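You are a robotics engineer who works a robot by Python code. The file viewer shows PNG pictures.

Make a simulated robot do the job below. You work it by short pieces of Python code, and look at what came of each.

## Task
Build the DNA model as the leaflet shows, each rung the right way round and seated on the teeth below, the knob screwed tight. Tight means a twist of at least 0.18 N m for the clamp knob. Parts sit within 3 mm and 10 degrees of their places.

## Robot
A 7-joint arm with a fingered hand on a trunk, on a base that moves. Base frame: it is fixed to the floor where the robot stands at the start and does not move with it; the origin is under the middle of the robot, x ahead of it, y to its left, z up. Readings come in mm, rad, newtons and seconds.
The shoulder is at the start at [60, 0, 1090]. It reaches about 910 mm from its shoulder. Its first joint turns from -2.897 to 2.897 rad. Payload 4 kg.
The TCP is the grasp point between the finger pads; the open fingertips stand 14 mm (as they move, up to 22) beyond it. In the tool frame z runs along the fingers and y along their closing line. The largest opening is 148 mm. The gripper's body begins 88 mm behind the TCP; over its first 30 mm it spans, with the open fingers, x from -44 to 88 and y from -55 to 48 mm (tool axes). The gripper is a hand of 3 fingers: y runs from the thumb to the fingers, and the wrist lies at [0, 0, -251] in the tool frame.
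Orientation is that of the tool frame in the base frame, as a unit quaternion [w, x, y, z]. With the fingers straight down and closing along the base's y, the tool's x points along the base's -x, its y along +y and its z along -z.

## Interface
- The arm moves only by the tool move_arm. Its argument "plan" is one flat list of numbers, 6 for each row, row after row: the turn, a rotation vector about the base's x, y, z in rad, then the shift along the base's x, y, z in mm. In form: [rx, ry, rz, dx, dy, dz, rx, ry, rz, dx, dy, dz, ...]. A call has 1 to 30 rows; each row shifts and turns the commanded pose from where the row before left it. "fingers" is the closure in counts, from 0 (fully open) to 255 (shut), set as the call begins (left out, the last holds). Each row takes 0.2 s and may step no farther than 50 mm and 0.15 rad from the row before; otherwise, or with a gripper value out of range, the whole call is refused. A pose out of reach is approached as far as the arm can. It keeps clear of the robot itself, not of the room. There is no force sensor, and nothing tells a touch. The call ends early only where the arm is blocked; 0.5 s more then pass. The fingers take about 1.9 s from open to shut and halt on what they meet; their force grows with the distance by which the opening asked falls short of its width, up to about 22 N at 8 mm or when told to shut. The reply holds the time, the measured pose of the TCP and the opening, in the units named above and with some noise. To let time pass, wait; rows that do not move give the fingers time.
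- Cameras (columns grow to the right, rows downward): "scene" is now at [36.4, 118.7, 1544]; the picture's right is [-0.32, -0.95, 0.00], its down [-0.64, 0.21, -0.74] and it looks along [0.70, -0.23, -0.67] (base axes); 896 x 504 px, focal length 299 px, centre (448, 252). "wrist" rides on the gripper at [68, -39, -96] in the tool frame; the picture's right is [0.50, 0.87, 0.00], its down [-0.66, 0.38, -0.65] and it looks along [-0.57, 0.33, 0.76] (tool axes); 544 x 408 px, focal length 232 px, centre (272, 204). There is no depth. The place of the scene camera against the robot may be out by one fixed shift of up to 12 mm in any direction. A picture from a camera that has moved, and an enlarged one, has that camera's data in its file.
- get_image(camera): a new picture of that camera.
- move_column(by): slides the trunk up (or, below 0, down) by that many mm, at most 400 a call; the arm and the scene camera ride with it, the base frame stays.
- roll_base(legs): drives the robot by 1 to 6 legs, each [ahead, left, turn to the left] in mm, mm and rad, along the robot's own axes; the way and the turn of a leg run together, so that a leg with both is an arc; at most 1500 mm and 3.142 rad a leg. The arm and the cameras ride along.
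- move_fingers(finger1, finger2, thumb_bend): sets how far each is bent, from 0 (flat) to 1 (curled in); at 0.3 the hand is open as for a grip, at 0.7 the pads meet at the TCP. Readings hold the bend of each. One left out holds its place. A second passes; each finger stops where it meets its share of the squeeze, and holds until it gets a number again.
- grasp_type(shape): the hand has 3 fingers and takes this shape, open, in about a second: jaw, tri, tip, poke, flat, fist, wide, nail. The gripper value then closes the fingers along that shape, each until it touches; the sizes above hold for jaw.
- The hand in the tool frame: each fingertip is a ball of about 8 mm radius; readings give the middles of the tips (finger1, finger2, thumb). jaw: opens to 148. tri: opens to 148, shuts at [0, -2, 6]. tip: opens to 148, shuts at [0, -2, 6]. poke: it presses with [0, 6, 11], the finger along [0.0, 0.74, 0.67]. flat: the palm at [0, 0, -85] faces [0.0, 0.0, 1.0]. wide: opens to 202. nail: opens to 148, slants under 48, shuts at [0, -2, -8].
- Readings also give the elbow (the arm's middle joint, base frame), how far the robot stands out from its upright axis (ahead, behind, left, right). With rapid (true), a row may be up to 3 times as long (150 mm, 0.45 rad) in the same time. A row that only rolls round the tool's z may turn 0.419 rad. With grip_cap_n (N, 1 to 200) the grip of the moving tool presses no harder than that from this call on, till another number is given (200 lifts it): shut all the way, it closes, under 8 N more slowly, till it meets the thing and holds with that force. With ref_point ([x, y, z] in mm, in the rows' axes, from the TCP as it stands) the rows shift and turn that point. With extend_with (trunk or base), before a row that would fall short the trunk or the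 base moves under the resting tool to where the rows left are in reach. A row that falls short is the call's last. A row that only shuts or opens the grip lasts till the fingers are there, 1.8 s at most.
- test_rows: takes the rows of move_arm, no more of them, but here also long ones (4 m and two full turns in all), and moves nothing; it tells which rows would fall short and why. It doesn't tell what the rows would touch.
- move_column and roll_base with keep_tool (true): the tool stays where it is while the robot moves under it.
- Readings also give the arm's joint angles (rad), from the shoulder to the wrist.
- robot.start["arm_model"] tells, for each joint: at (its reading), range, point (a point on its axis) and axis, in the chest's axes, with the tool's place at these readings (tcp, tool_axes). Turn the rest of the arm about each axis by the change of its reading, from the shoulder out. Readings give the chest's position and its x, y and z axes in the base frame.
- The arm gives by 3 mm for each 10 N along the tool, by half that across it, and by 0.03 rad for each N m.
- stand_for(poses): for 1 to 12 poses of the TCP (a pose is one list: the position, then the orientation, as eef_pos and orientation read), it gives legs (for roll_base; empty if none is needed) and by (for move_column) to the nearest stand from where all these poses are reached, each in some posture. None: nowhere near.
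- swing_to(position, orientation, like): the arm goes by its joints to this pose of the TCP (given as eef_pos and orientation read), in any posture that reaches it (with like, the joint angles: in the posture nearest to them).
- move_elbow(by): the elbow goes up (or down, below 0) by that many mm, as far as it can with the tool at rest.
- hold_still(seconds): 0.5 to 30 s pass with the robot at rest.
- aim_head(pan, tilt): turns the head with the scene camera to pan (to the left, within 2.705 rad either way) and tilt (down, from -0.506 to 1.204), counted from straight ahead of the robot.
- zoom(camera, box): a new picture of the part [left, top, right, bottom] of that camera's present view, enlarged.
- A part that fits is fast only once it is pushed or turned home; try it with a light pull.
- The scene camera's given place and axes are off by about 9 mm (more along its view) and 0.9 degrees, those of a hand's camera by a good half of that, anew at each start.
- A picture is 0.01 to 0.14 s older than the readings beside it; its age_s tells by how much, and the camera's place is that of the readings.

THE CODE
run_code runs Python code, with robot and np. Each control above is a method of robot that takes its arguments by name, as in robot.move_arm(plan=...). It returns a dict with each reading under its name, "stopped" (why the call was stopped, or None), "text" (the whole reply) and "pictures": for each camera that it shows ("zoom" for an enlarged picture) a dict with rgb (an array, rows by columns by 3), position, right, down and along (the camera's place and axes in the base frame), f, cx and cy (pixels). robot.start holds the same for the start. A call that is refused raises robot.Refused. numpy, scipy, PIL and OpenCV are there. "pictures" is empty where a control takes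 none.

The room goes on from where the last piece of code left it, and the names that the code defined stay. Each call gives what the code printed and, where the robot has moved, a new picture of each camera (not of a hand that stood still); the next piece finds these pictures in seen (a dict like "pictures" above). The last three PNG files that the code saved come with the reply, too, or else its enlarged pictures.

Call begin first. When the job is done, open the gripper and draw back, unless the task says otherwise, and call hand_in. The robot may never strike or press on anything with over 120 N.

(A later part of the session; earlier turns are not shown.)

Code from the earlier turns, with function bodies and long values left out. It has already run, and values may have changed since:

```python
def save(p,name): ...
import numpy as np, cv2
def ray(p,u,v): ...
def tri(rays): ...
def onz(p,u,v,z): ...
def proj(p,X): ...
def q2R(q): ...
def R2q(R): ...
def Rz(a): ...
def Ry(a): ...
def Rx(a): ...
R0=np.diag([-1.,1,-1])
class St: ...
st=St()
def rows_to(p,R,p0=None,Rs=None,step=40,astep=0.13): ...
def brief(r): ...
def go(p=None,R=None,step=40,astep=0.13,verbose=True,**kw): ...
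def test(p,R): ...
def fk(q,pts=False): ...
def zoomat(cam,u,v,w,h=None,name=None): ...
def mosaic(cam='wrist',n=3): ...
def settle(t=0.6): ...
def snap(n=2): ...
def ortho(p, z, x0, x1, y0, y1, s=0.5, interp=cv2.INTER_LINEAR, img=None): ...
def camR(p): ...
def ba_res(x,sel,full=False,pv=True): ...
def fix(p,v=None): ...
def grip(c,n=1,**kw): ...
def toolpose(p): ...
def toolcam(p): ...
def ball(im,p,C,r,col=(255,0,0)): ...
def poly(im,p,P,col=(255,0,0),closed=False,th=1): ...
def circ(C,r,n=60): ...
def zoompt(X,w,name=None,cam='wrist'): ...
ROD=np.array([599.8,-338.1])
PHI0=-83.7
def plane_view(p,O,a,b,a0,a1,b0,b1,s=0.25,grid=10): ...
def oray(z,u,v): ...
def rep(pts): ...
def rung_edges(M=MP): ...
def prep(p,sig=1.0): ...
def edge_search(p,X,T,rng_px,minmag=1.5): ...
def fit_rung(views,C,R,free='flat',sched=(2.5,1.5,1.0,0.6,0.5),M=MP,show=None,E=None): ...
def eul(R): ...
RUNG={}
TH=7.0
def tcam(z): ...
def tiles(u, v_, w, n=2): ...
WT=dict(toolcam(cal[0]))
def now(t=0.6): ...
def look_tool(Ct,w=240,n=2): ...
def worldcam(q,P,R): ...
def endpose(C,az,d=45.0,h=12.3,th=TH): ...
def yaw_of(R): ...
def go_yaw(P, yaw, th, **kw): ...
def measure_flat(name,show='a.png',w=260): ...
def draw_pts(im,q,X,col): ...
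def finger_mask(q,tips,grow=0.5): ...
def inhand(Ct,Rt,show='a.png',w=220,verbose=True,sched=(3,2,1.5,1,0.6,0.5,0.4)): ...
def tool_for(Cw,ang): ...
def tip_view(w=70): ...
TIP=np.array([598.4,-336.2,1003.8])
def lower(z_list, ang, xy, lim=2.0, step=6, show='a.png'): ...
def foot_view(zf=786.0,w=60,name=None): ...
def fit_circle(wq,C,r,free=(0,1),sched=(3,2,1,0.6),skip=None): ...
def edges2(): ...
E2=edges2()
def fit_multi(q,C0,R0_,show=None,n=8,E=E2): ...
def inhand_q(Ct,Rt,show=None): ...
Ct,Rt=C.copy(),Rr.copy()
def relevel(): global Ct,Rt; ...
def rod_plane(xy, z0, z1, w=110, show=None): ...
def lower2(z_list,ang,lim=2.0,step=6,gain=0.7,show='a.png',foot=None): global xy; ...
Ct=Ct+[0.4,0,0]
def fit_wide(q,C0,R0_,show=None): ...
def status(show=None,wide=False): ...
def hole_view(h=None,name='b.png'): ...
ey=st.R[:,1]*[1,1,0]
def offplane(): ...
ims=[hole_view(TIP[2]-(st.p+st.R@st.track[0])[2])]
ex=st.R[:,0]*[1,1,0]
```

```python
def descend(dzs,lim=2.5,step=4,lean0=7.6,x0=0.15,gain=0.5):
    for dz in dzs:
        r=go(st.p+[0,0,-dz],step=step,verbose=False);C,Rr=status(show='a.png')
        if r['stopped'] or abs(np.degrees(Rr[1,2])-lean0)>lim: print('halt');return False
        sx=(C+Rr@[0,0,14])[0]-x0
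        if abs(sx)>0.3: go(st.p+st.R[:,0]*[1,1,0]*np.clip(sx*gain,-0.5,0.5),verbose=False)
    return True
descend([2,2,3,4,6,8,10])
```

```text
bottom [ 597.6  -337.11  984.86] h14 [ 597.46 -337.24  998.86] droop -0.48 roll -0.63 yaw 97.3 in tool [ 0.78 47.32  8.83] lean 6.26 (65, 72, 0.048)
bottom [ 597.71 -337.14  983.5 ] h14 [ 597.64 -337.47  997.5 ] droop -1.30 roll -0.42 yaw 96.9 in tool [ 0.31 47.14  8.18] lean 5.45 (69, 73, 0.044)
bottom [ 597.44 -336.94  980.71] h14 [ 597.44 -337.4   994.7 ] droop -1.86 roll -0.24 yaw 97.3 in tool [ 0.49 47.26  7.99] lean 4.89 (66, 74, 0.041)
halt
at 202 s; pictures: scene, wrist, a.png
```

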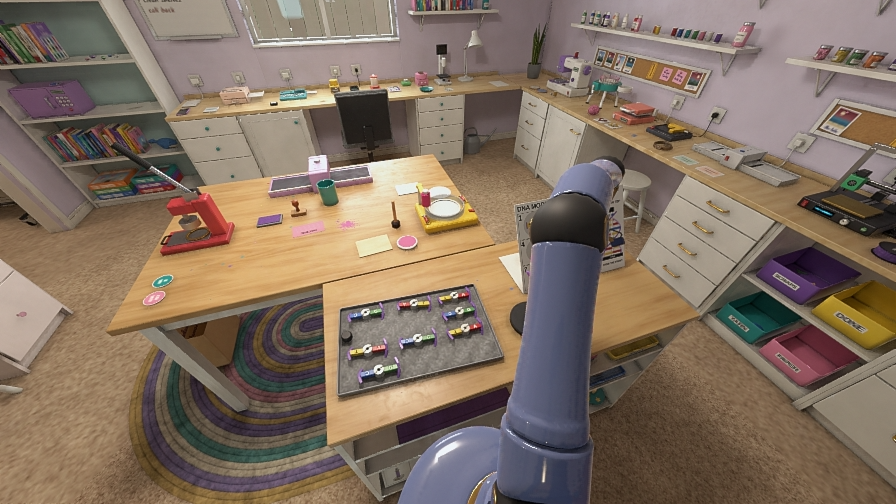

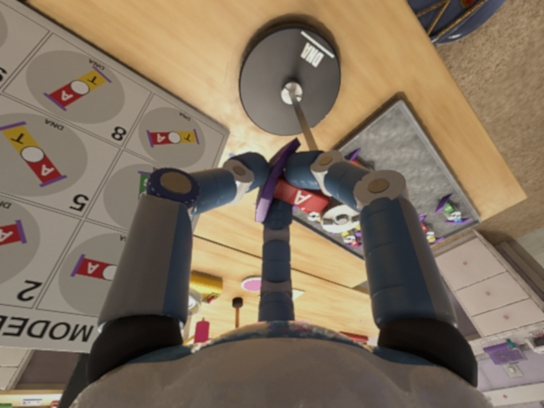

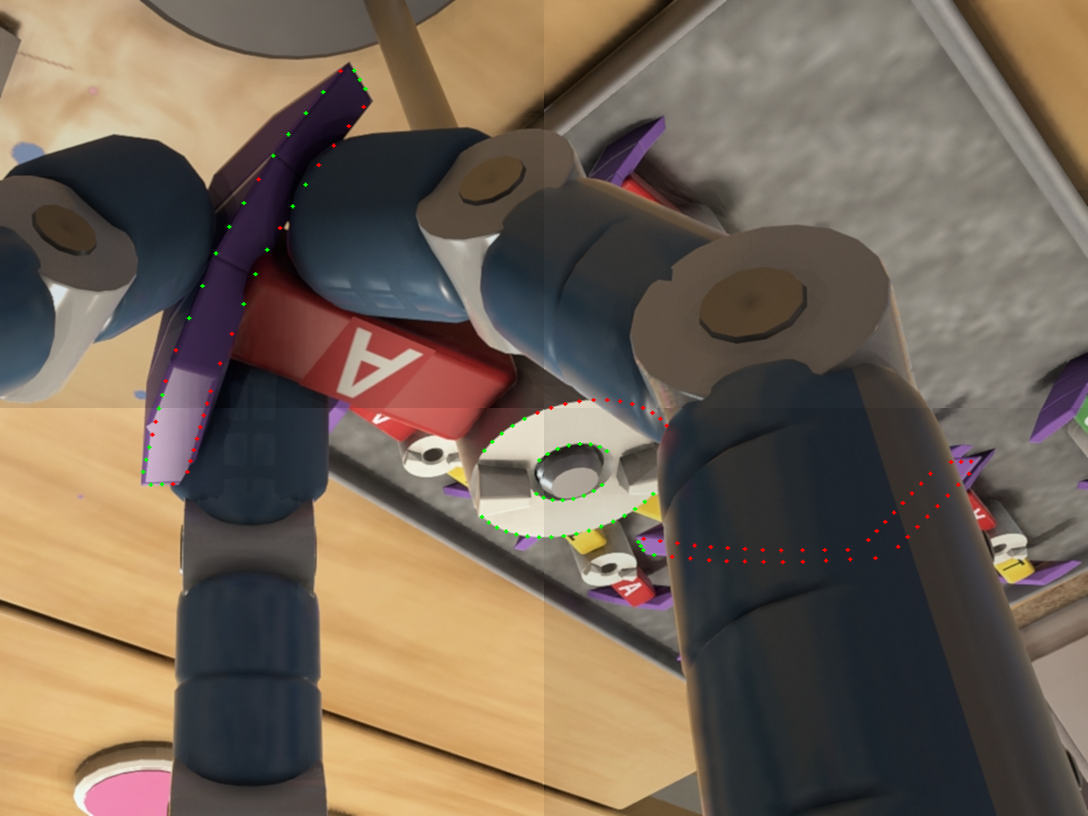

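```python
for i in range(3):
    go(st.p-ey*0.5,verbose=False);C,Rr=status(show='a.png');offplane()
    if np.degrees(Rr[1,2])>6.5: break
```

```text
bottom [ 597.22 -337.81  980.17] h14 [ 597.23 -337.99  994.17] droop -0.73 roll -0.05 yaw 97.4 in tool [ 0.79 47.14  8.51] lean 6.02 (63, 70, 0.041)
   off plane h0,4,17 [0.25 0.23 0.18] rod x [ 0.32 -0.17  0.09] foot [ 597.64 -336.68  786.  ]
bottom [ 597.84 -338.44  979.21] h14 [ 597.87 -338.23  993.21] droop 0.85 roll 0.24 yaw 96.6 in tool [ 0.19 47.2   9.48] lean 7.59 (61, 64, 0.043)
   off plane h0,4,17 [-0.58 -0.55 -0.46] rod x [ 0.32 -0.18  0.06] foot [ 597.98 -335.97  786.  ]
at 204 s; pictures: scene, wrist, a.png
```

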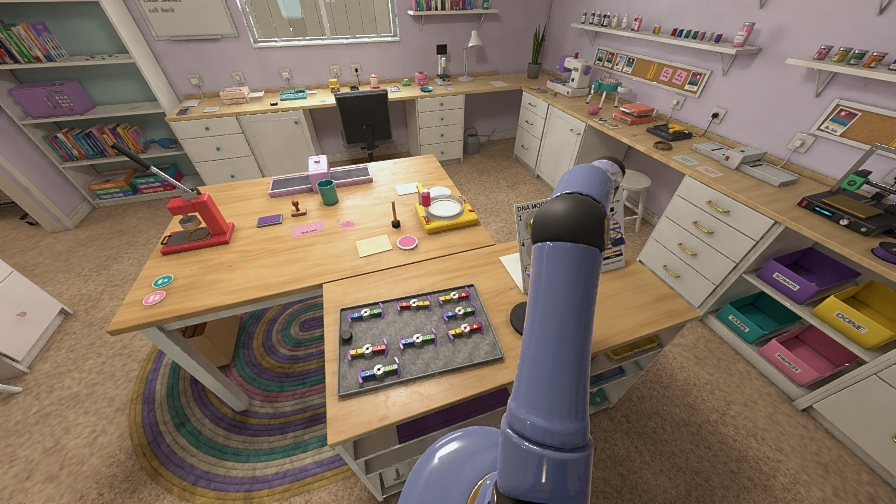

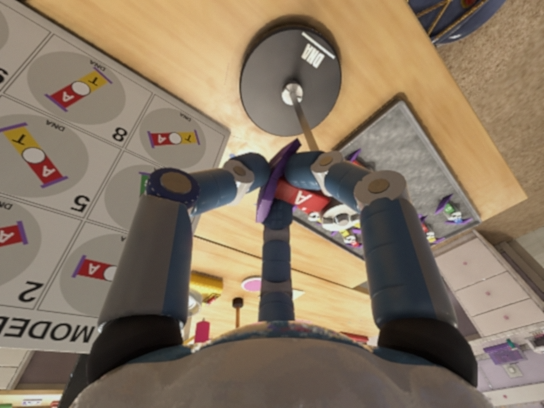

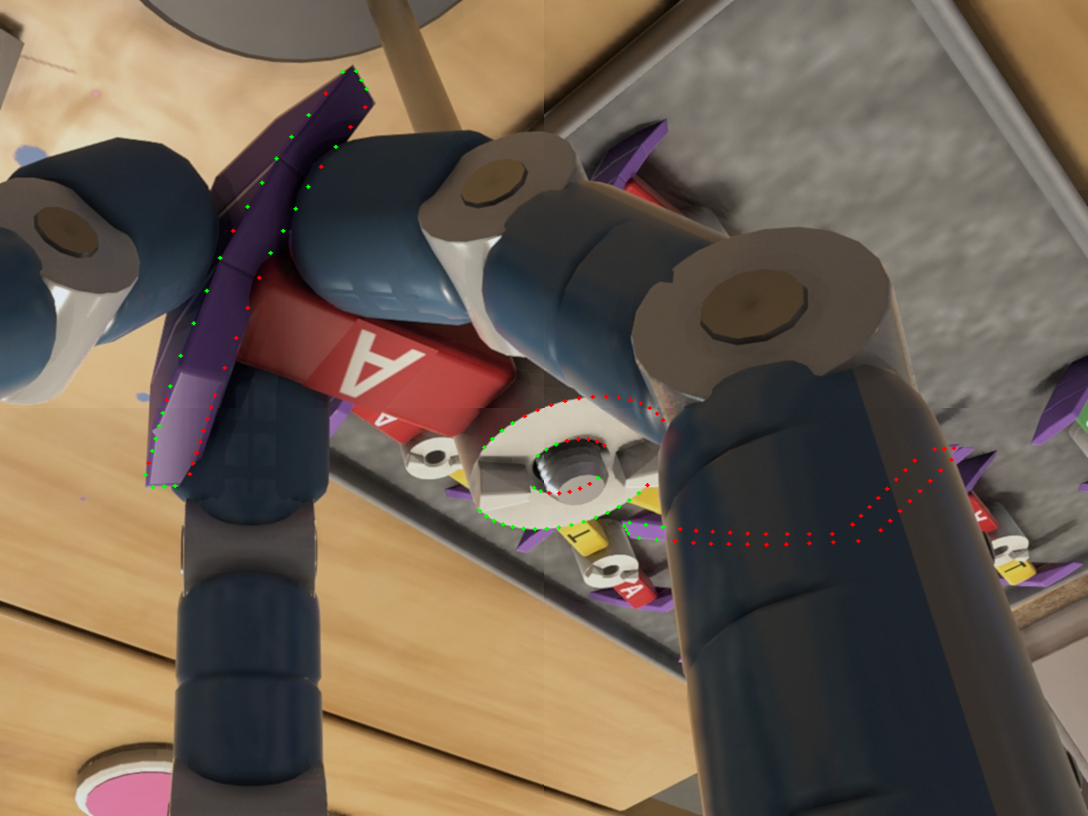

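```python
def off_now(zlo=800):
    C,Rr=st.track;zb=(st.p+st.R@C)[2]
    n,o,x,ql=rod_plane((st.p+st.R@C)[:2],zlo,max(zlo+15,zb-45),w=90)
    return (C+Rr@[0,0,11]-o)@n,ql
def descend(dzs,lim=4.0,step=3,lean0=7.6,x0=0.15,zlo=800):
    for dz in dzs:
        r=go(st.p+[0,0,-dz],step=step,verbose=False);C,Rr=status(show='a.png')
        for k in range(4):
            drag=lean0-np.degrees(Rr[1,2]);sx=(C+Rr@[0,0,14])[0]-x0
            if r['stopped'] or abs(drag)>lim: print('halt');return False
            if drag<1.3: break
            d,ql=off_now(zlo)
            mv=st.R[:,0]*np.clip(sx*0.5,-0.4,0.4)-st.R[:,1]*0.5*np.sign(d+0.82*np.clip(sx,-0.5,0.5));mv[2]=0
            print('   drag %.1f off %.2f'%(drag,d),ql,'move',mv.round(2))
            go(st.p+mv,verbose=False);C,Rr=status(show='a.png')
    return True
descend([3,4,5,6,8,10])
```

```text
bottom [ 597.46 -338.28  976.61] h14 [ 597.45 -338.25  990.61] droop 0.16 roll -0.01 yaw 97.2 in tool [ 0.6  47.28  9.08] lean 6.90 (59, 65, 0.049)
bottom [ 597.54 -338.22  972.34] h14 [ 597.54 -338.12  986.34] droop 0.40 roll 0.04 yaw 97.1 in tool [ 0.5  47.36  9.37] lean 7.14 (55, 65, 0.071)
bottom [ 597.42 -338.24  966.96] h14 [ 597.44 -338.08  980.96] droop 0.65 roll 0.15 yaw 97.4 in tool [ 0.6  47.38  9.75] lean 7.39 (60, 69, 0.073)
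bottom [ 597.77 -338.21  961.12] h14 [ 597.87 -338.07  975.12] droop 0.52 roll 0.48 yaw 96.9 in tool [ 0.17 47.35  9.59] lean 7.25 (59, 65, 0.061)
bottom [ 597.47 -338.32  953.19] h14 [ 597.48 -338.2   967.19] droop 0.48 roll 0.13 yaw 97.2 in tool [ 0.57 47.27  9.5 ] lean 7.22 (53, 59, 0.061)
bottom [ 597.74 -338.25  942.88] h14 [ 597.57 -338.1   956.88] droop 0.71 roll -0.60 yaw 97.1 in tool [ 0.47 47.33  9.83] lean 7.45 (53, 62, 0.063)
at 213 s; pictures: scene, wrist, a.png
```

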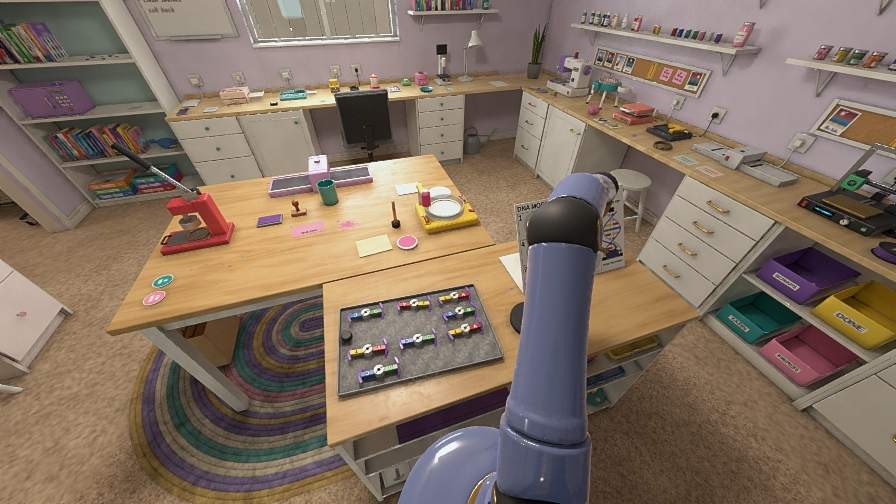

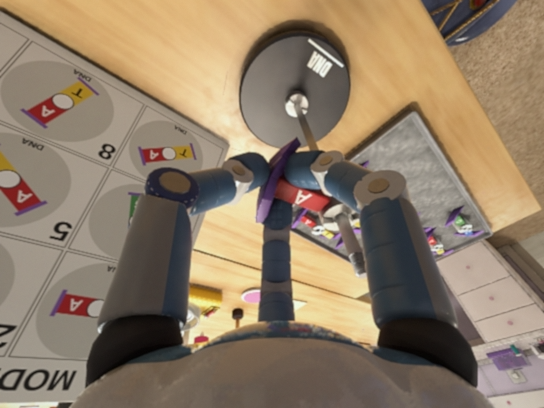

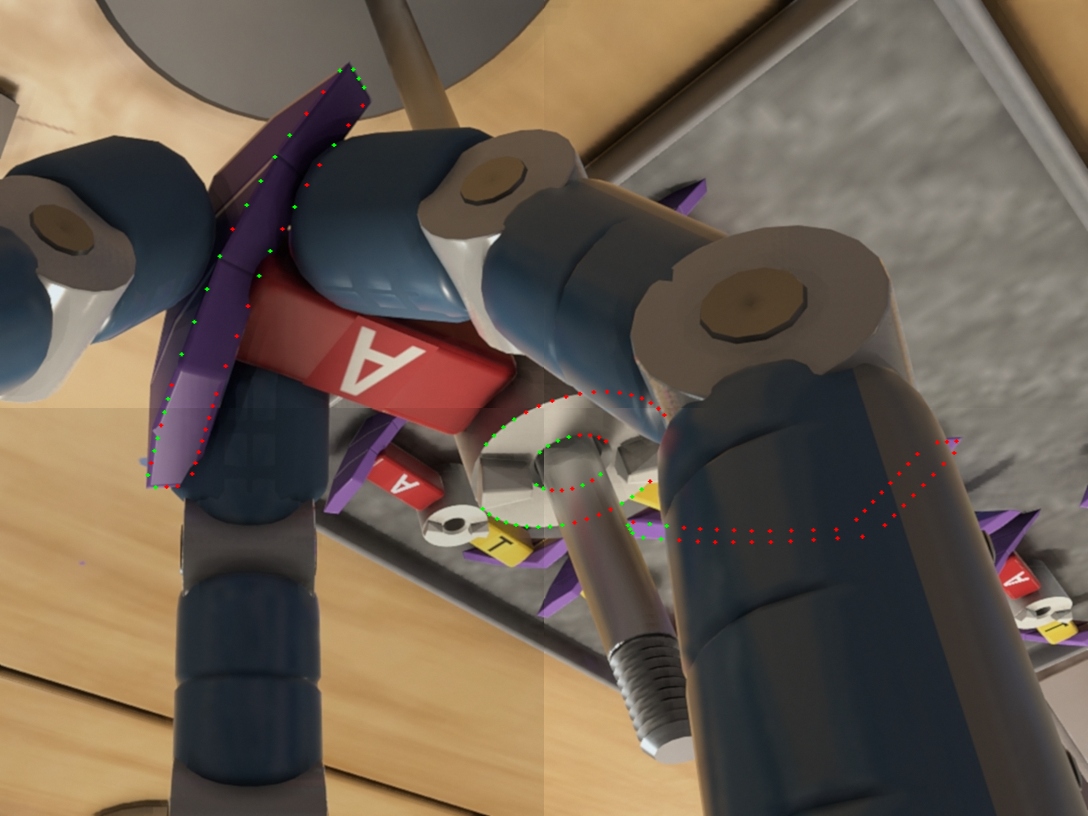

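```python
descend([10]*9,lean0=7.4,x0=0.3)
```

```text
bottom [ 597.97 -338.03  933.49] h14 [ 597.79 -338.1   947.49] droop -0.17 roll -0.75 yaw 96.8 in tool [ 0.25 47.37  9.22] lean 6.58 (58, 64, 0.059)
bottom [ 597.38 -338.48  923.15] h14 [ 597.32 -338.3   937.15] droop 0.74 roll -0.16 yaw 97.3 in tool [ 0.74 47.19  9.53] lean 7.47 (52, 58, 0.059)
bottom [ 597.83 -337.9   913.45] h14 [ 597.65 -337.97  927.45] droop -0.19 roll -0.74 yaw 97.0 in tool [ 0.37 47.51  9.28] lean 6.56 (58, 65, 0.069)
bottom [ 597.71 -338.27  903.03] h14 [ 597.57 -338.11  917.03] droop 0.73 roll -0.51 yaw 97.0 in tool [ 0.48 47.33  9.68] lean 7.47 (55, 64, 0.071)
bottom [ 597.56 -338.08  893.21] h14 [ 597.41 -338.04  907.2 ] droop 0.23 roll -0.59 yaw 97.3 in tool [ 0.62 47.44  9.51] lean 6.97 (58, 62, 0.069)
bottom [ 597.66 -338.28  883.11] h14 [ 597.48 -338.15  897.11] droop 0.65 roll -0.66 yaw 97.0 in tool [ 0.57 47.32  9.6 ] lean 7.39 (54, 60, 0.056)
bottom [ 597.26 -338.16  873.86] h14 [ 597.23 -338.25  887.86] droop -0.34 roll -0.18 yaw 97.4 in tool [ 0.82 47.34  8.84] lean 6.40 (56, 58, 0.071)
bottom [ 598.12 -337.94  863.2 ] h14 [ 597.96 -337.92  877.19] droop 0.16 roll -0.64 yaw 96.6 in tool [ 0.06 47.49  9.53] lean 6.90 (56, 63, 0.055)
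bottom [ 597.85 -337.81  852.91] h14 [ 597.72 -337.73  866.9 ] droop 0.38 roll -0.51 yaw 97.1 in tool [ 0.28 47.67  9.85] lean 7.12 (56, 63, 0.064)
at 229 s; pictures: scene, wrist, a.png
```

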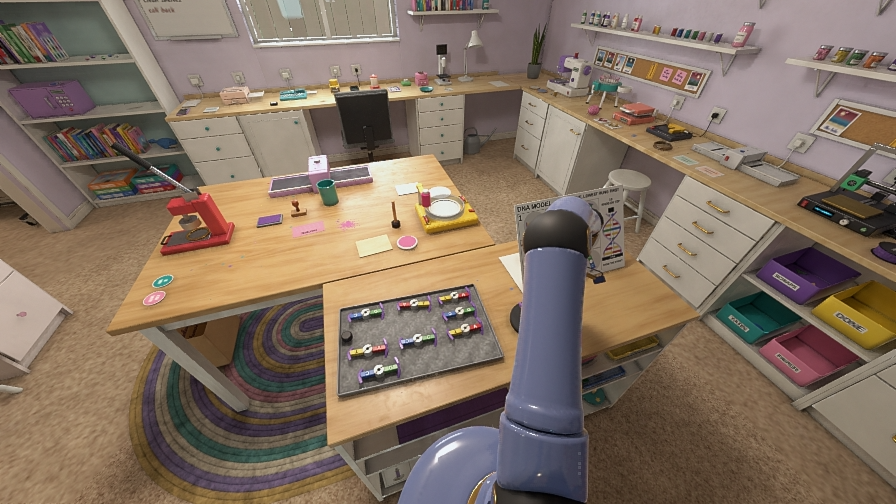

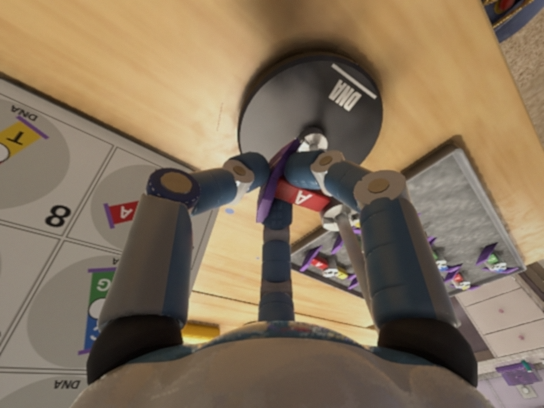

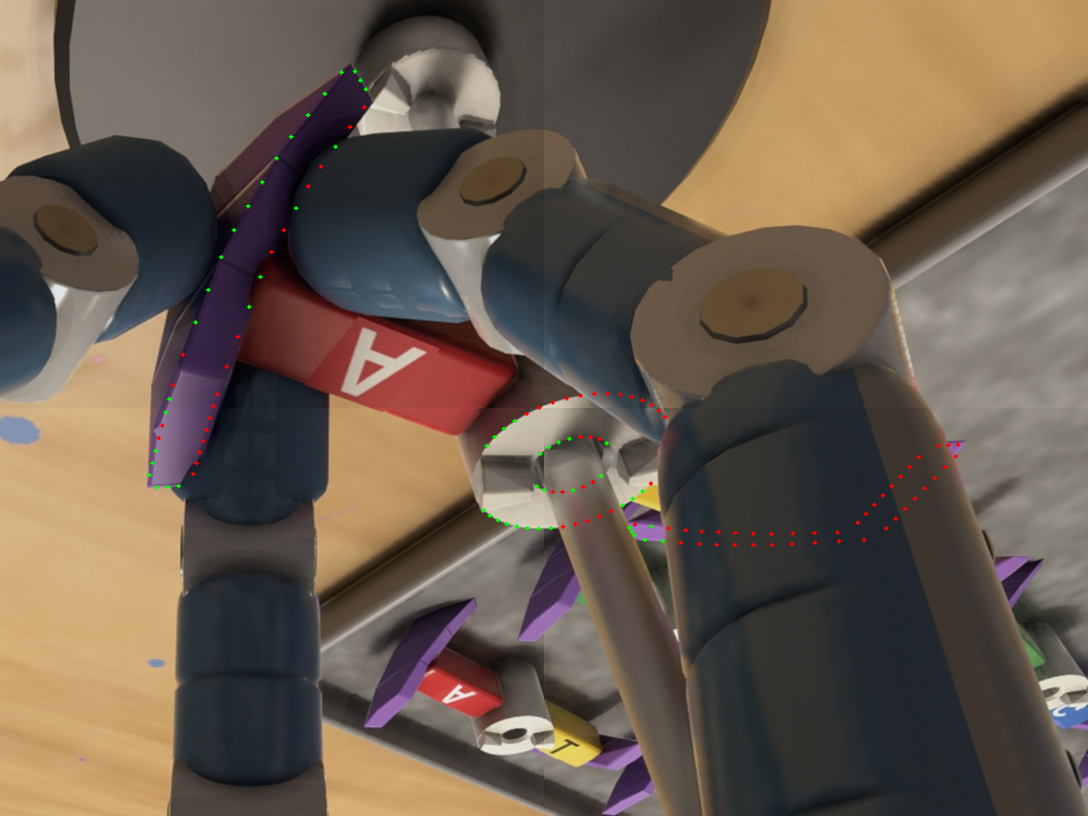

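```python
def off_now(zlo=None):
    C,Rr=st.track;b=st.p+st.R@C
    if TIP[2]-b[2]>65: n,o,x,ql=rod_plane(b[:2],b[2]+32,b[2]+min(TIP[2]-b[2]-13,60),w=90)
    else: n,o,x,ql=rod_plane(b[:2],max(st.stack+12,800),b[2]-45,w=90)
    return (C+Rr@[0,0,11]-o)@n,ql
st.stack=786
def arm_clear():
    r=st.last;E=np.array(r['elbow']);Wp=st.p-st.R[:,2]*251;d=(E-Wp)/np.linalg.norm(E-Wp);t=max(0,(TIP-Wp)@d)
    return np.linalg.norm(TIP-Wp-d*t),d
print(arm_clear(),off_now())
descend([10]*4,lean0=7.3,x0=0.3);print(arm_clear())
descend([8,6],lean0=7.3,x0=0.3);print(arm_clear())
```

```text
(np.float64(140.6178488134205), array([-0.53 ,  0.73 ,  0.431])) (np.float64(0.0014810473044771695), (88, 100))
bottom [ 597.46 -338.18  842.8 ] h14 [ 597.41 -337.95  856.8 ] droop 0.98 roll -0.08 yaw 97.4 in tool [ 0.62 47.49  9.93] lean 7.71 (54, 59, 0.049)
bottom [ 597.62 -337.98  833.4 ] h14 [ 597.46 -337.97  847.4 ] droop 0.10 roll -0.65 yaw 97.2 in tool [ 0.56 47.53  9.33] lean 6.85 (50, 59, 0.054)
bottom [ 597.35 -338.02  822.77] h14 [ 597.34 -337.81  836.77] droop 0.85 roll 0.06 yaw 97.5 in tool [ 0.67 47.62  9.98] lean 7.59 (52, 56, 0.061)
bottom [ 597.97 -337.75  813.23] h14 [ 597.82 -337.76  827.23] droop 0.03 roll -0.58 yaw 96.8 in tool [ 0.17 47.67  9.52] lean 6.78 (55, 64, 0.066)
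(np.float64(108.09226985589859), array([-0.502,  0.712,  0.492]))
bottom [ 597.56 -337.94  805.18] h14 [ 597.42 -337.85  819.18] droop 0.44 roll -0.52 yaw 97.0 in tool [ 0.59 47.63  9.57] lean 7.18 (57, 64, 0.063)
bottom [ 597.52 -338.03  798.84] h14 [ 597.46 -337.85  812.84] droop 0.77 roll -0.13 yaw 97.0 in tool [ 0.55 47.58  9.9 ] lean 7.51 (58, 61, 0.069)
(np.float64(97.32512374884018), array([-0.497,  0.704,  0.507]))
at 239 s; pictures: scene, wrist, a.png
```

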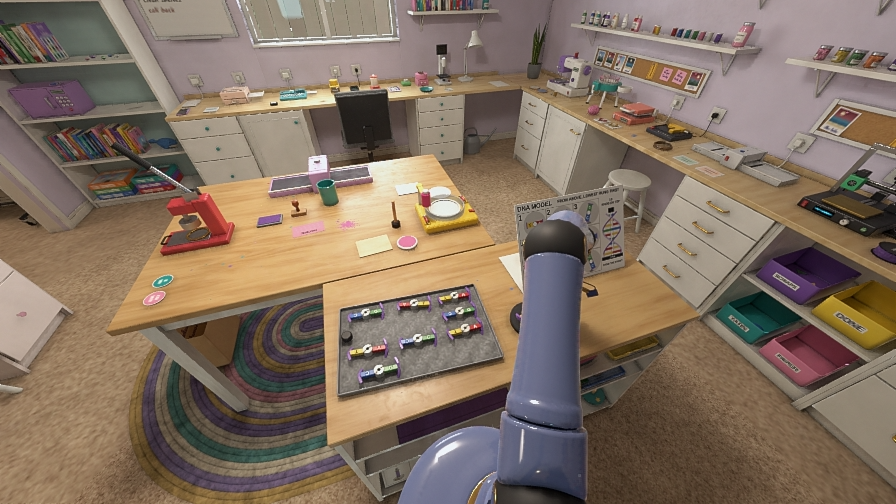

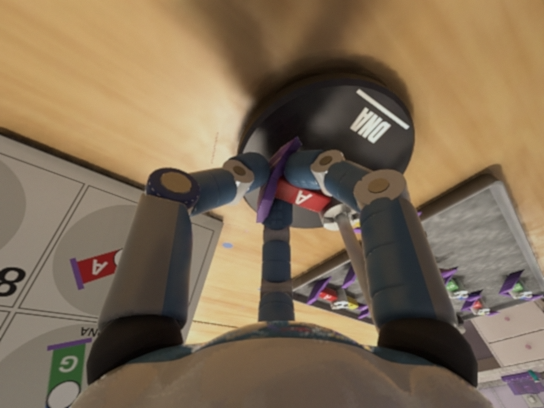

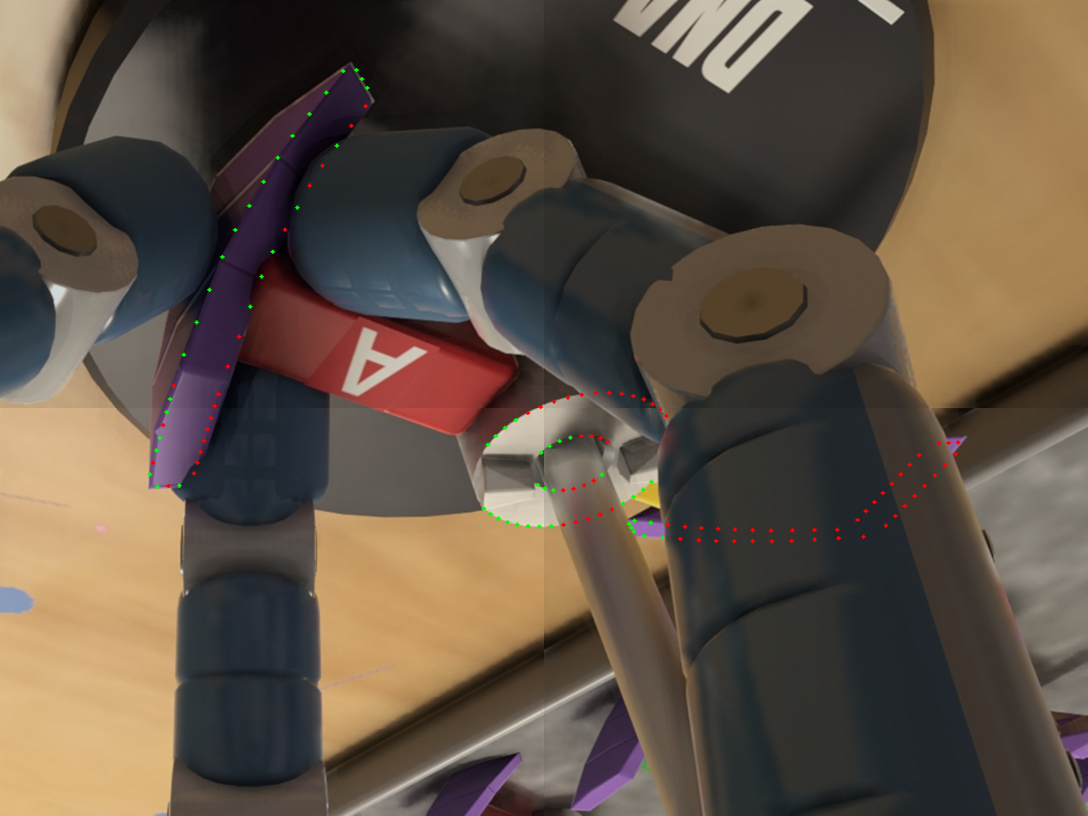

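```python
def seat(dzs,lean0):
    for dz in dzs:
        go(st.p+[0,0,-dz],step=3,verbose=False);C,Rr=status(show='a.png')
        if lean0-np.degrees(Rr[1,2])>1.5: print('contact');return True
    return False
seat([5,3,2,1.5,1.5,1.5,1.5,1.5],7.3)
```

```text
bottom [ 597.35 -338.06  794.36] h14 [ 597.28 -337.96  808.36] droop 0.43 roll -0.21 yaw 97.1 in tool [ 0.74 47.55  9.37] lean 7.17 (60, 62, 0.057)
bottom [ 597.14 -338.    790.96] h14 [ 597.16 -337.83  804.96] droop 0.67 roll 0.16 yaw 97.5 in tool [ 0.85 47.65  9.79] lean 7.41 (56, 60, 0.067)
bottom [ 597.63 -338.03  789.67] h14 [ 597.57 -338.02  803.67] droop 0.09 roll -0.24 yaw 96.7 in tool [ 0.46 47.5   9.06] lean 6.83 (63, 67, 0.065)
bottom [ 597.55 -337.67  789.46] h14 [ 597.58 -338.09  803.45] droop -1.70 roll -0.08 yaw 96.8 in tool [ 0.44 47.58  7.77] lean 5.05 (58, 62, 0.047)
contact
at 244 s; pictures: scene, wrist, a.png
```

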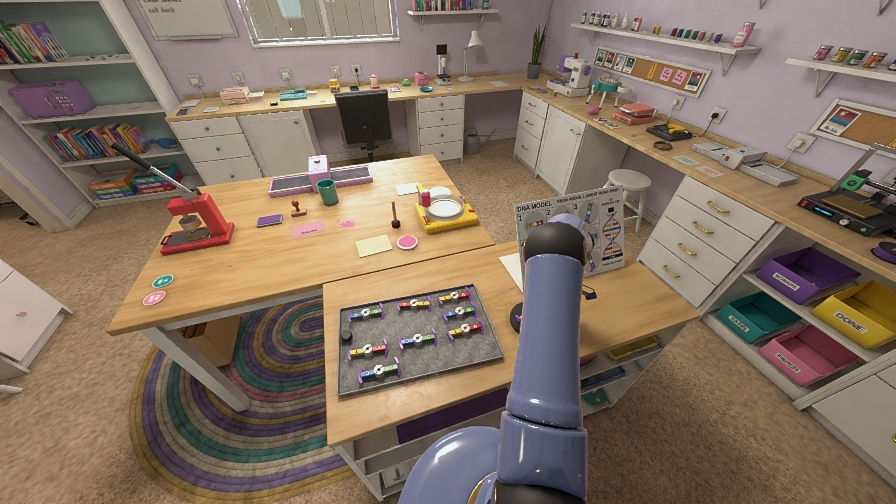

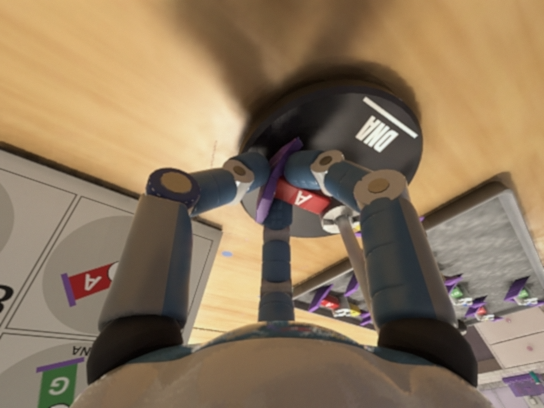

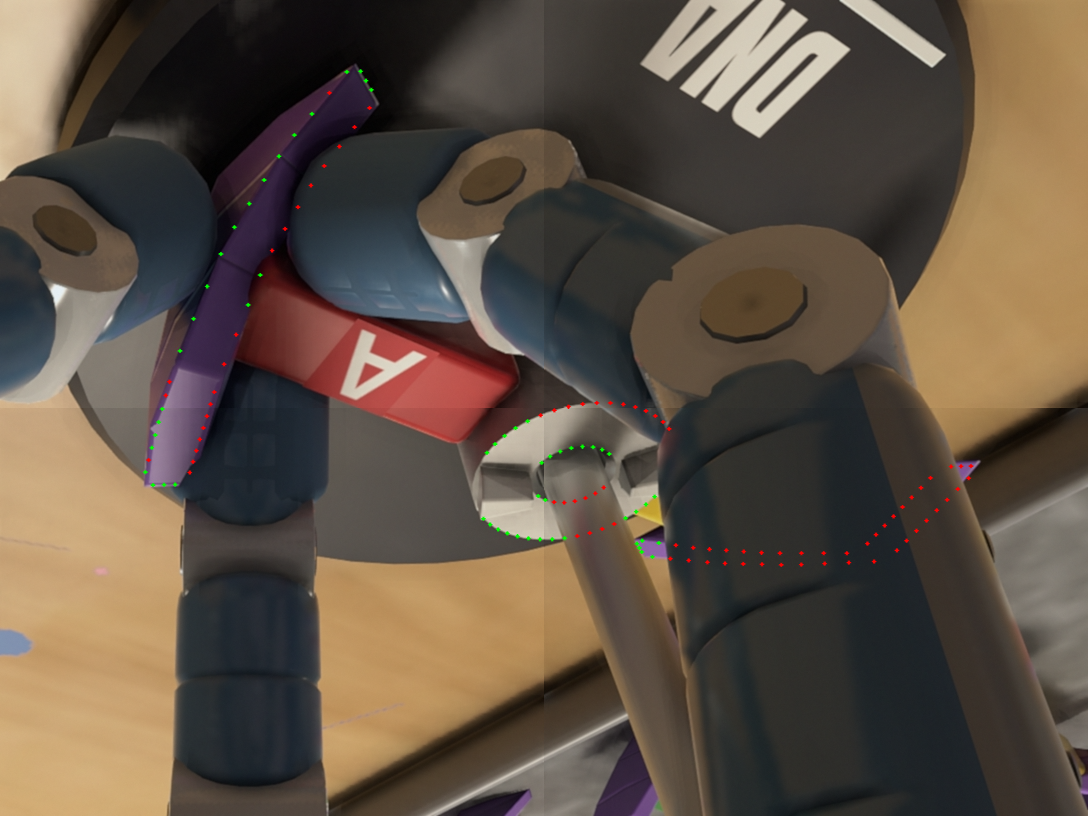

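```python
go(st.p+[0,0,0.8],verbose=False)
r=grip(203);C,Rr=status(show='b.png',wide=True)
go(st.p+[0,0,30],step=6,verbose=False)
e=st.R[:,1]*[1,1,0];e/=np.linalg.norm(e)
go(st.p-e*25+[0,0,5],step=10,verbose=False)
grip(120);now()
z=zoompt(np.r_[ROD,792],90,name='a.png')
```

```text
bottom [ 597.52 -338.02  790.11] h14 [ 597.61 -338.    804.11] droop 0.06 roll 0.37 yaw 96.8 in tool [ 0.4  47.65  7.93] lean 6.80 (75, 80, 0.054)
at 250 s; pictures: scene, wrist, b.png, a.png
```

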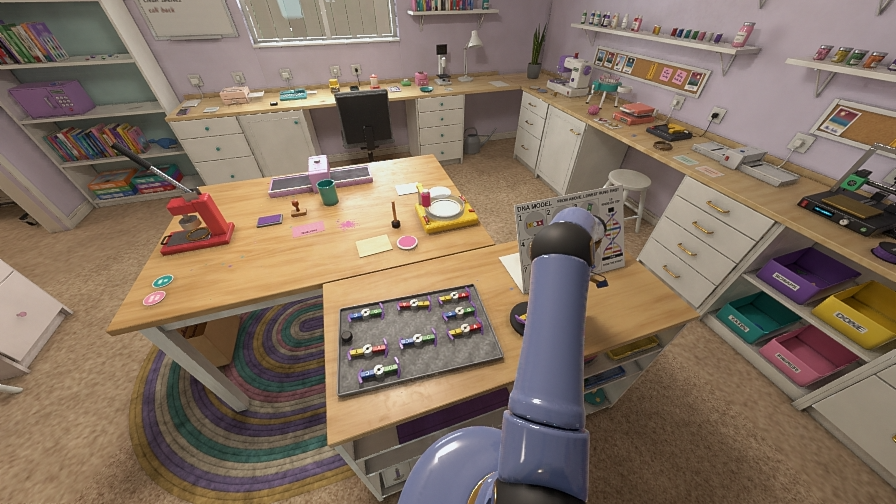

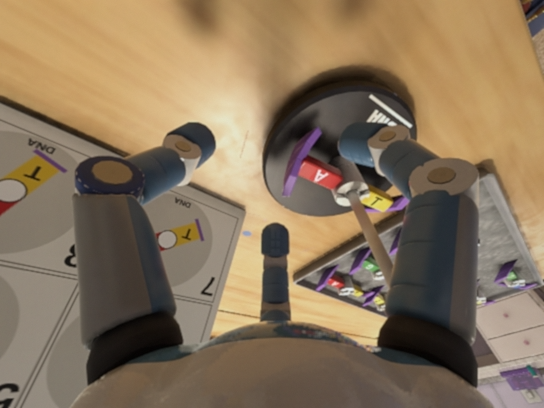

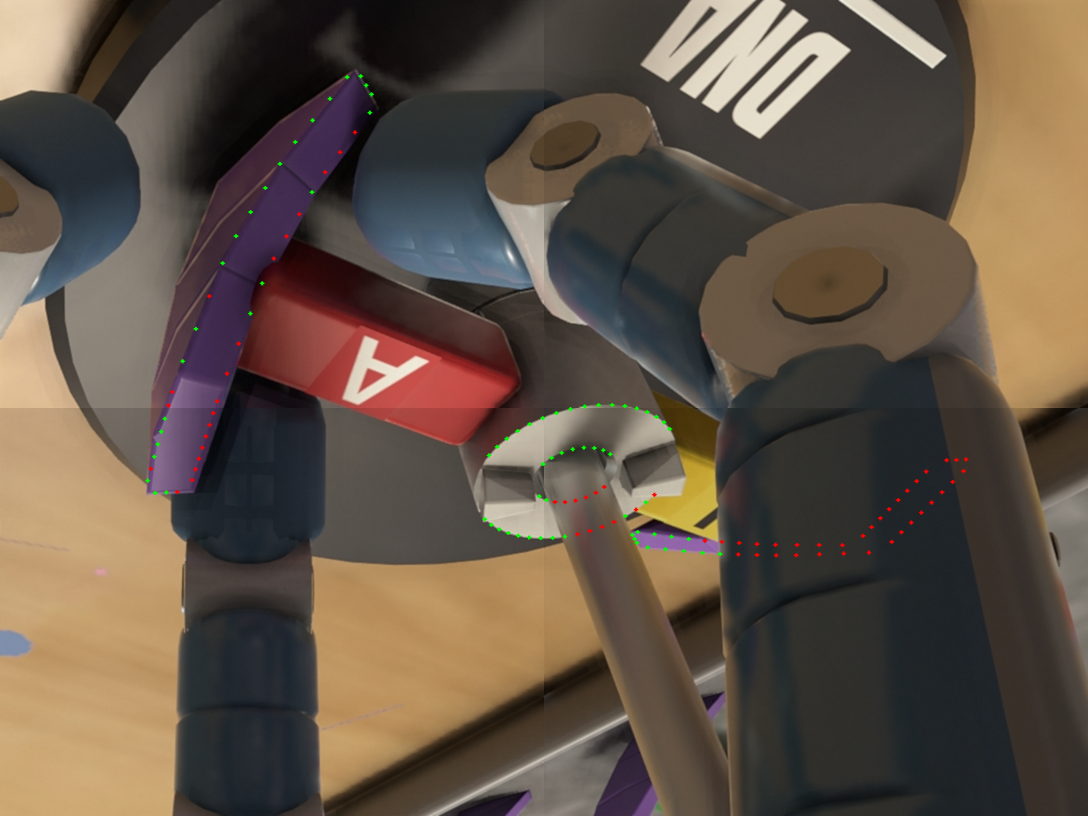

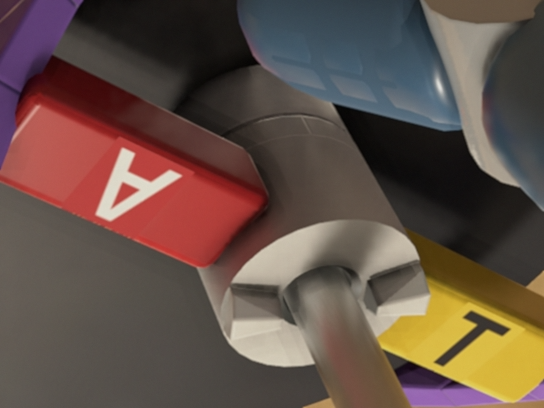

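```python
go([st.p[0],st.p[1],1050],step=25,verbose=False)
go([600,-150,1050],Rz(0)@Rx(TH)@R0,verbose=False)
def pick_end(name,side,stop=False):
    g=RUNG[name];az=g['ang']+(180 if side=='left' else 0)
    P,R=endpose(g['C'],az)
    go_yaw(np.r_[P[:2],max(900,P[2]+100)],az+90,TH,fingers=203,verbose=False,grip_cap_n=9)
    go(P+[0,0,40],R,verbose=False);go(P+[0,0,14],R,step=10,verbose=False)
    st.az=az;pick_fix(g['C'],az,14)
def pick_fix(C0,az,dz,d=45.0,h=11.8):
    # measure the rung in command coordinates, and stand dz above the grip
    now();q=look_tool(st.R.T@(C0+[0,0,11]-st.p),230);q['mask']=finger_mask(q,st.tips,grow=0)
    wq=worldcam(q,st.p,st.R)
    C,Rr,qual=fit_rung([wq],C0,Rz(az+180),'flat',sched=(3.5,2.5,1.5,1,0.6),E=E2)
    C,Rr,qual=fit_rung([wq],C,Rr,'flatz',sched=(1,0.6,0.5,0.4),E=E2,show='a.png')
    st.az=eul(Rr)[0]-180;st.C=C;P,R=endpose(C,st.az,d,h)
    print('rung at',C.round(2),'az %.1f'%(st.az%360),qual,'off',(P+[0,0,dz]-st.p).round(2))
    st.track=(st.R.T@(C-st.p),st.R.T@Rr);return P,R
pick_end('FM','left')
z=zoompt(np.r_[ROD,800],70,name='b.png',cam='scene')
```

```text
rung at [767.8   -8.01 763.84] az 75.9 (66, 73, 0.051) off [-1.12 -0.8   1.39]
at 263 s; pictures: scene, wrist, a.png, b.png
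```

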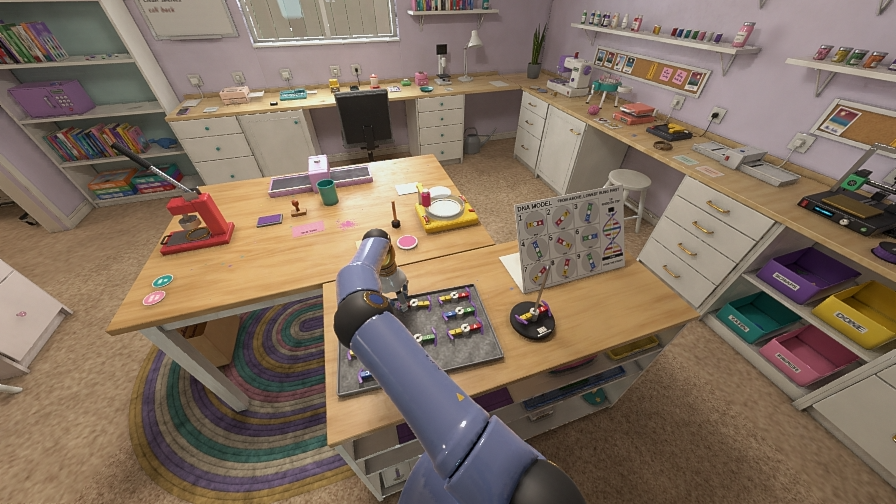

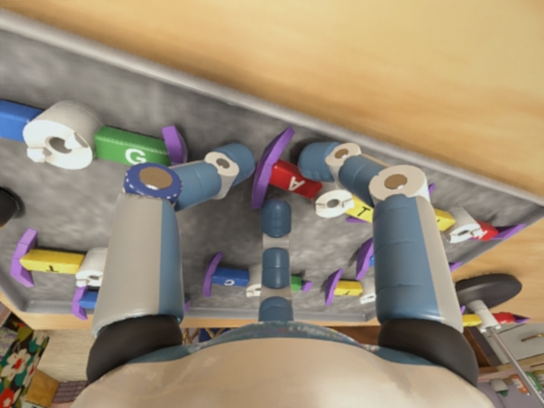

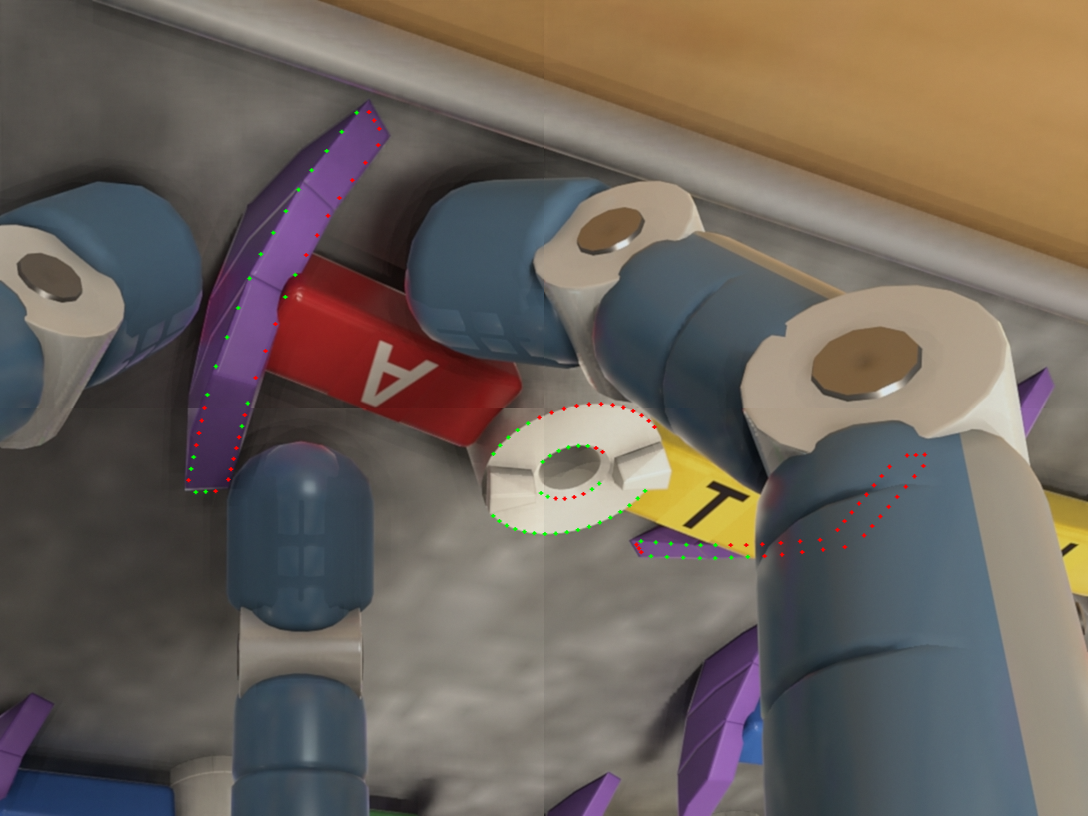

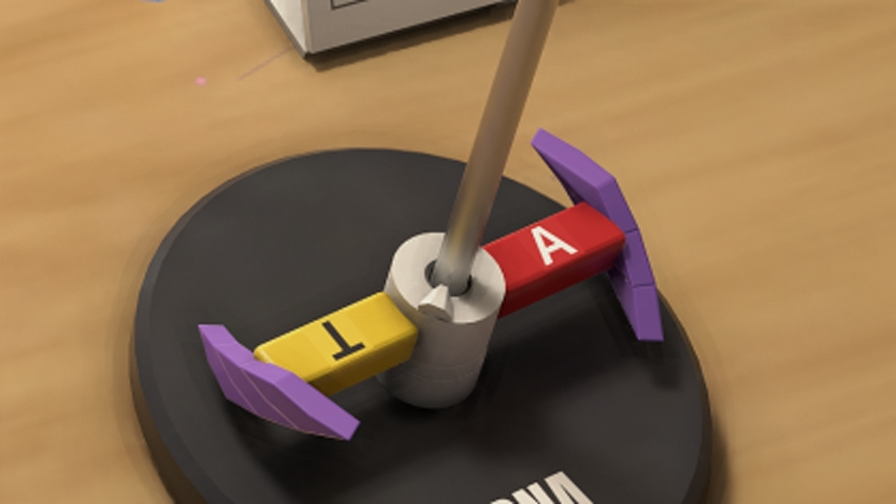

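```python
def pick_fix(C0,az,dz,d=45.0,h=11.8):
    now();q=look_tool(st.R.T@(C0+[0,0,11]-st.p),230);q['mask']=finger_mask(q,st.tips,grow=-0.5)
    wq=worldcam(q,st.p,st.R)
    C,Rr,qual=fit_rung([wq],C0,Rz(az+180),'flat',sched=(3.5,2.5,1.5,1,0.6),E=E2)
    C,Rr,qual=fit_rung([wq],C,Rr,'flatz',sched=(1,0.6),E=E2)
    c,r_,qual=fit_multi(q,st.R.T@(C-st.p),st.R.T@Rr,show='a.png',n=6);st.track=(c,r_)
    Rr=st.R@r_;st.az=eul(Rr)[0]-180
    e=np.array([np.cos(np.radians(st.az)),np.sin(np.radians(st.az)),0])
    C=st.p+st.R@(c+r_@[-45,0,12])-e*45-[0,0,12]   # anchored at the grip
    st.C=C;P,R=endpose(C,st.az,d,h)
    print('rung at',C.round(2),'az %.1f'%(st.az%360),'tilt',np.degrees(Rr[:2,2]).round(2),qual,'off',(P+[0,0,dz]-st.p).round(2),'elbow',st.last['elbow'])
    return P,R
def pick_finish():
    global Ct,Rt
    P,R=pick_fix(st.C,st.az,14)
    go(P+[0,0,3],R,step=5,verbose=False);P,R=pick_fix(st.C,st.az,3)
    go(P,R,step=3,verbose=False);P,R=pick_fix(st.C,st.az,0)
    if np.linalg.norm(P-st.p)>0.8: go(P,R,verbose=False);pick_fix(st.C,st.az,0)
    Ct,Rt=st.track
    r=grip(255,grip_cap_n=9);print('opening',r['opening']);status()
    go(st.p+[0,0,30],step=8,verbose=False);Ct,Rt=status(show='a.png')
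pick_finish()
```

```text
rung at [768.6   -7.39 765.17] az 75.0 tilt [-0.24 -0.64] (79, 83, 0.053) off [ 0.41 -0.36  2.72] elbow [481.1, 116.9, 1131.8]
rung at [767.18  -7.72 763.75] az 74.9 tilt [ 0.11 -0.53] (80, 87, 0.069) off [-1.41 -0.34 -1.42] elbow [486.0, 116.9, 1132.0]
rung at [766.7   -8.33 761.75] az 74.9 tilt [ 0.22 -0.32] (79, 85, 0.075) off [-0.49 -0.6  -2.  ] elbow [483.0, 120.8, 1128.1]
rung at [767.38  -7.74 760.83] az 74.9 tilt [ 0.12 -0.26] (80, 82, 0.04) off [ 0.68  0.59 -0.92] elbow [481.9, 118.4, 1130.8]
opening 13.6
bottom [770.61  -7.27 765.08] h14 [770.07  -7.18 779.07] droop 0.20 roll 2.22 yaw -105.3 in tool [ 2.95 43.36  5.77] lean 7.17 (53, 57, 0.072)
bottom [767.79  -9.44 791.48] h14 [767.76  -9.8  805.47] droop 1.46 roll -0.30 yaw -105.9 in tool [ 1.4  46.04  9.72] lean 8.44 (59, 63, 0.062)
at 271 s; pictures: scene, wrist, a.png
```

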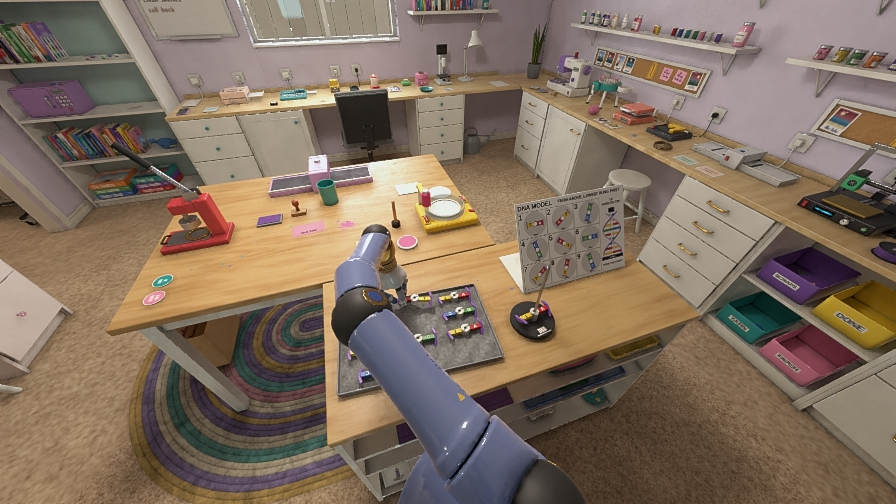

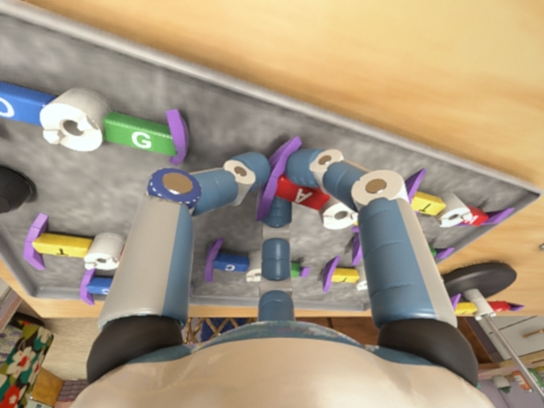

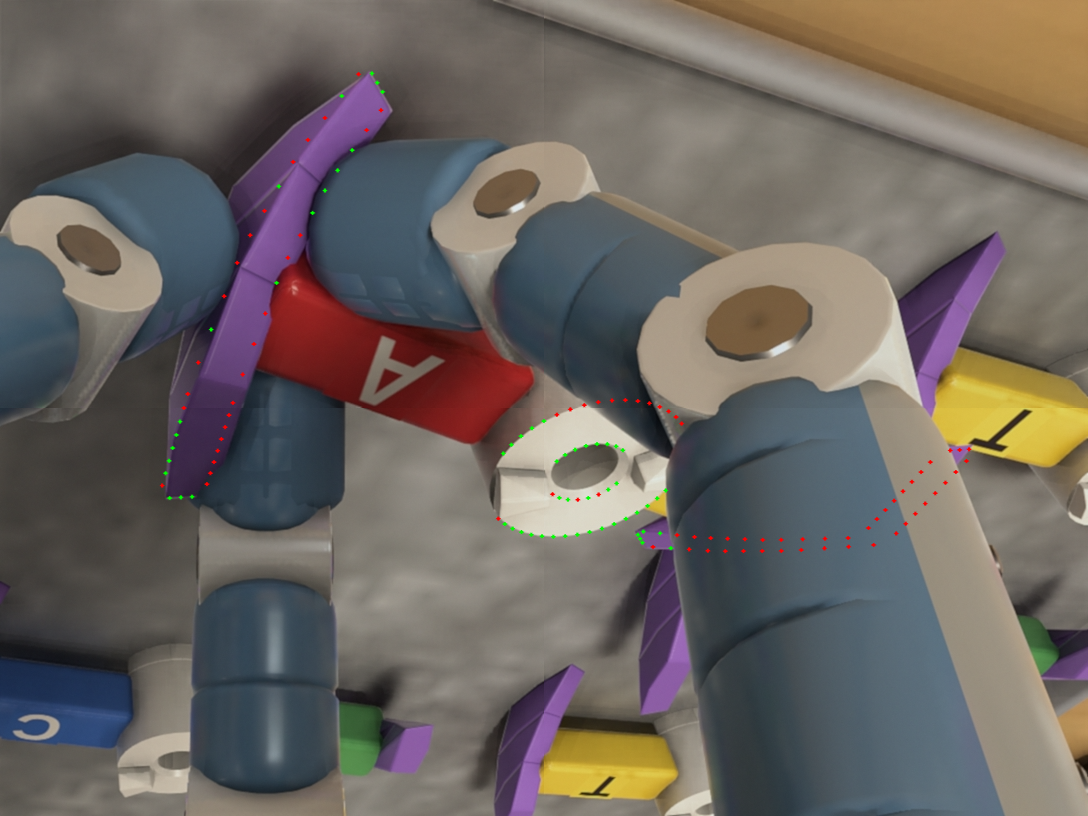

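```python
go(st.p+[-80,0,150],verbose=False)
r=robot.move_elbow(by=200);print(brief(r),r['elbow'])
ANG=PHI0+36   # direction of the free end (T)
P,R=tool_for([597.8,-337.6,TIP[2]+30],ANG);print(P,yaw_of(R))
go_yaw([580,-130,1055],yaw_of(R),8.0)
print(test(P,R)[:60])
go(P,R,step=30);print(st.last['elbow'])
Ct,Rt=status(show='a.png')
```

```text
t=274.6 pos=[697.8, 38.1, 955.9] q=[0.064, 0.99, -0.128, -0.009] open=12.5 bend=[0.66, 0.67, 0.66] j=[-0.384, 0.679, -0.3, 1.428, 0.079, 1.108, 1.936] chest=[121.2, -30.5, 1088.4] stopped=None [407.0, 49.4, 1331.5]
[ 564.628 -304.318 1050.628] -136.8583373022412
err [-0.3  1.9 -1.9] ang [ 0.196 -0.218 -0.073] j [-0.042, 0.126, -0.253, 1.936, -0.054, 0.965, 0.639] open 12.4 chest z 1088.4
every row is in reach
fingertips at the last pose, as now be
err [ 0.672  0.618 -1.128] ang [-0.075  0.132 -0.125] j [0.295, 0.297, -0.375, 1.733, 0.101, 0.988, 0.12] open 12.2 chest z 1088.4
[301.5, -81.7, 1401.0]
bottom [ 597.66 -337.62 1034.4 ] h14 [ 597.54 -337.7  1048.4 ] droop -0.11 roll 0.59 yaw -48.2 in tool [ 1.14 46.02  9.11] lean 8.31 (57, 63, 0.058)
at 279 s; pictures: scene, wrist, a.png
```

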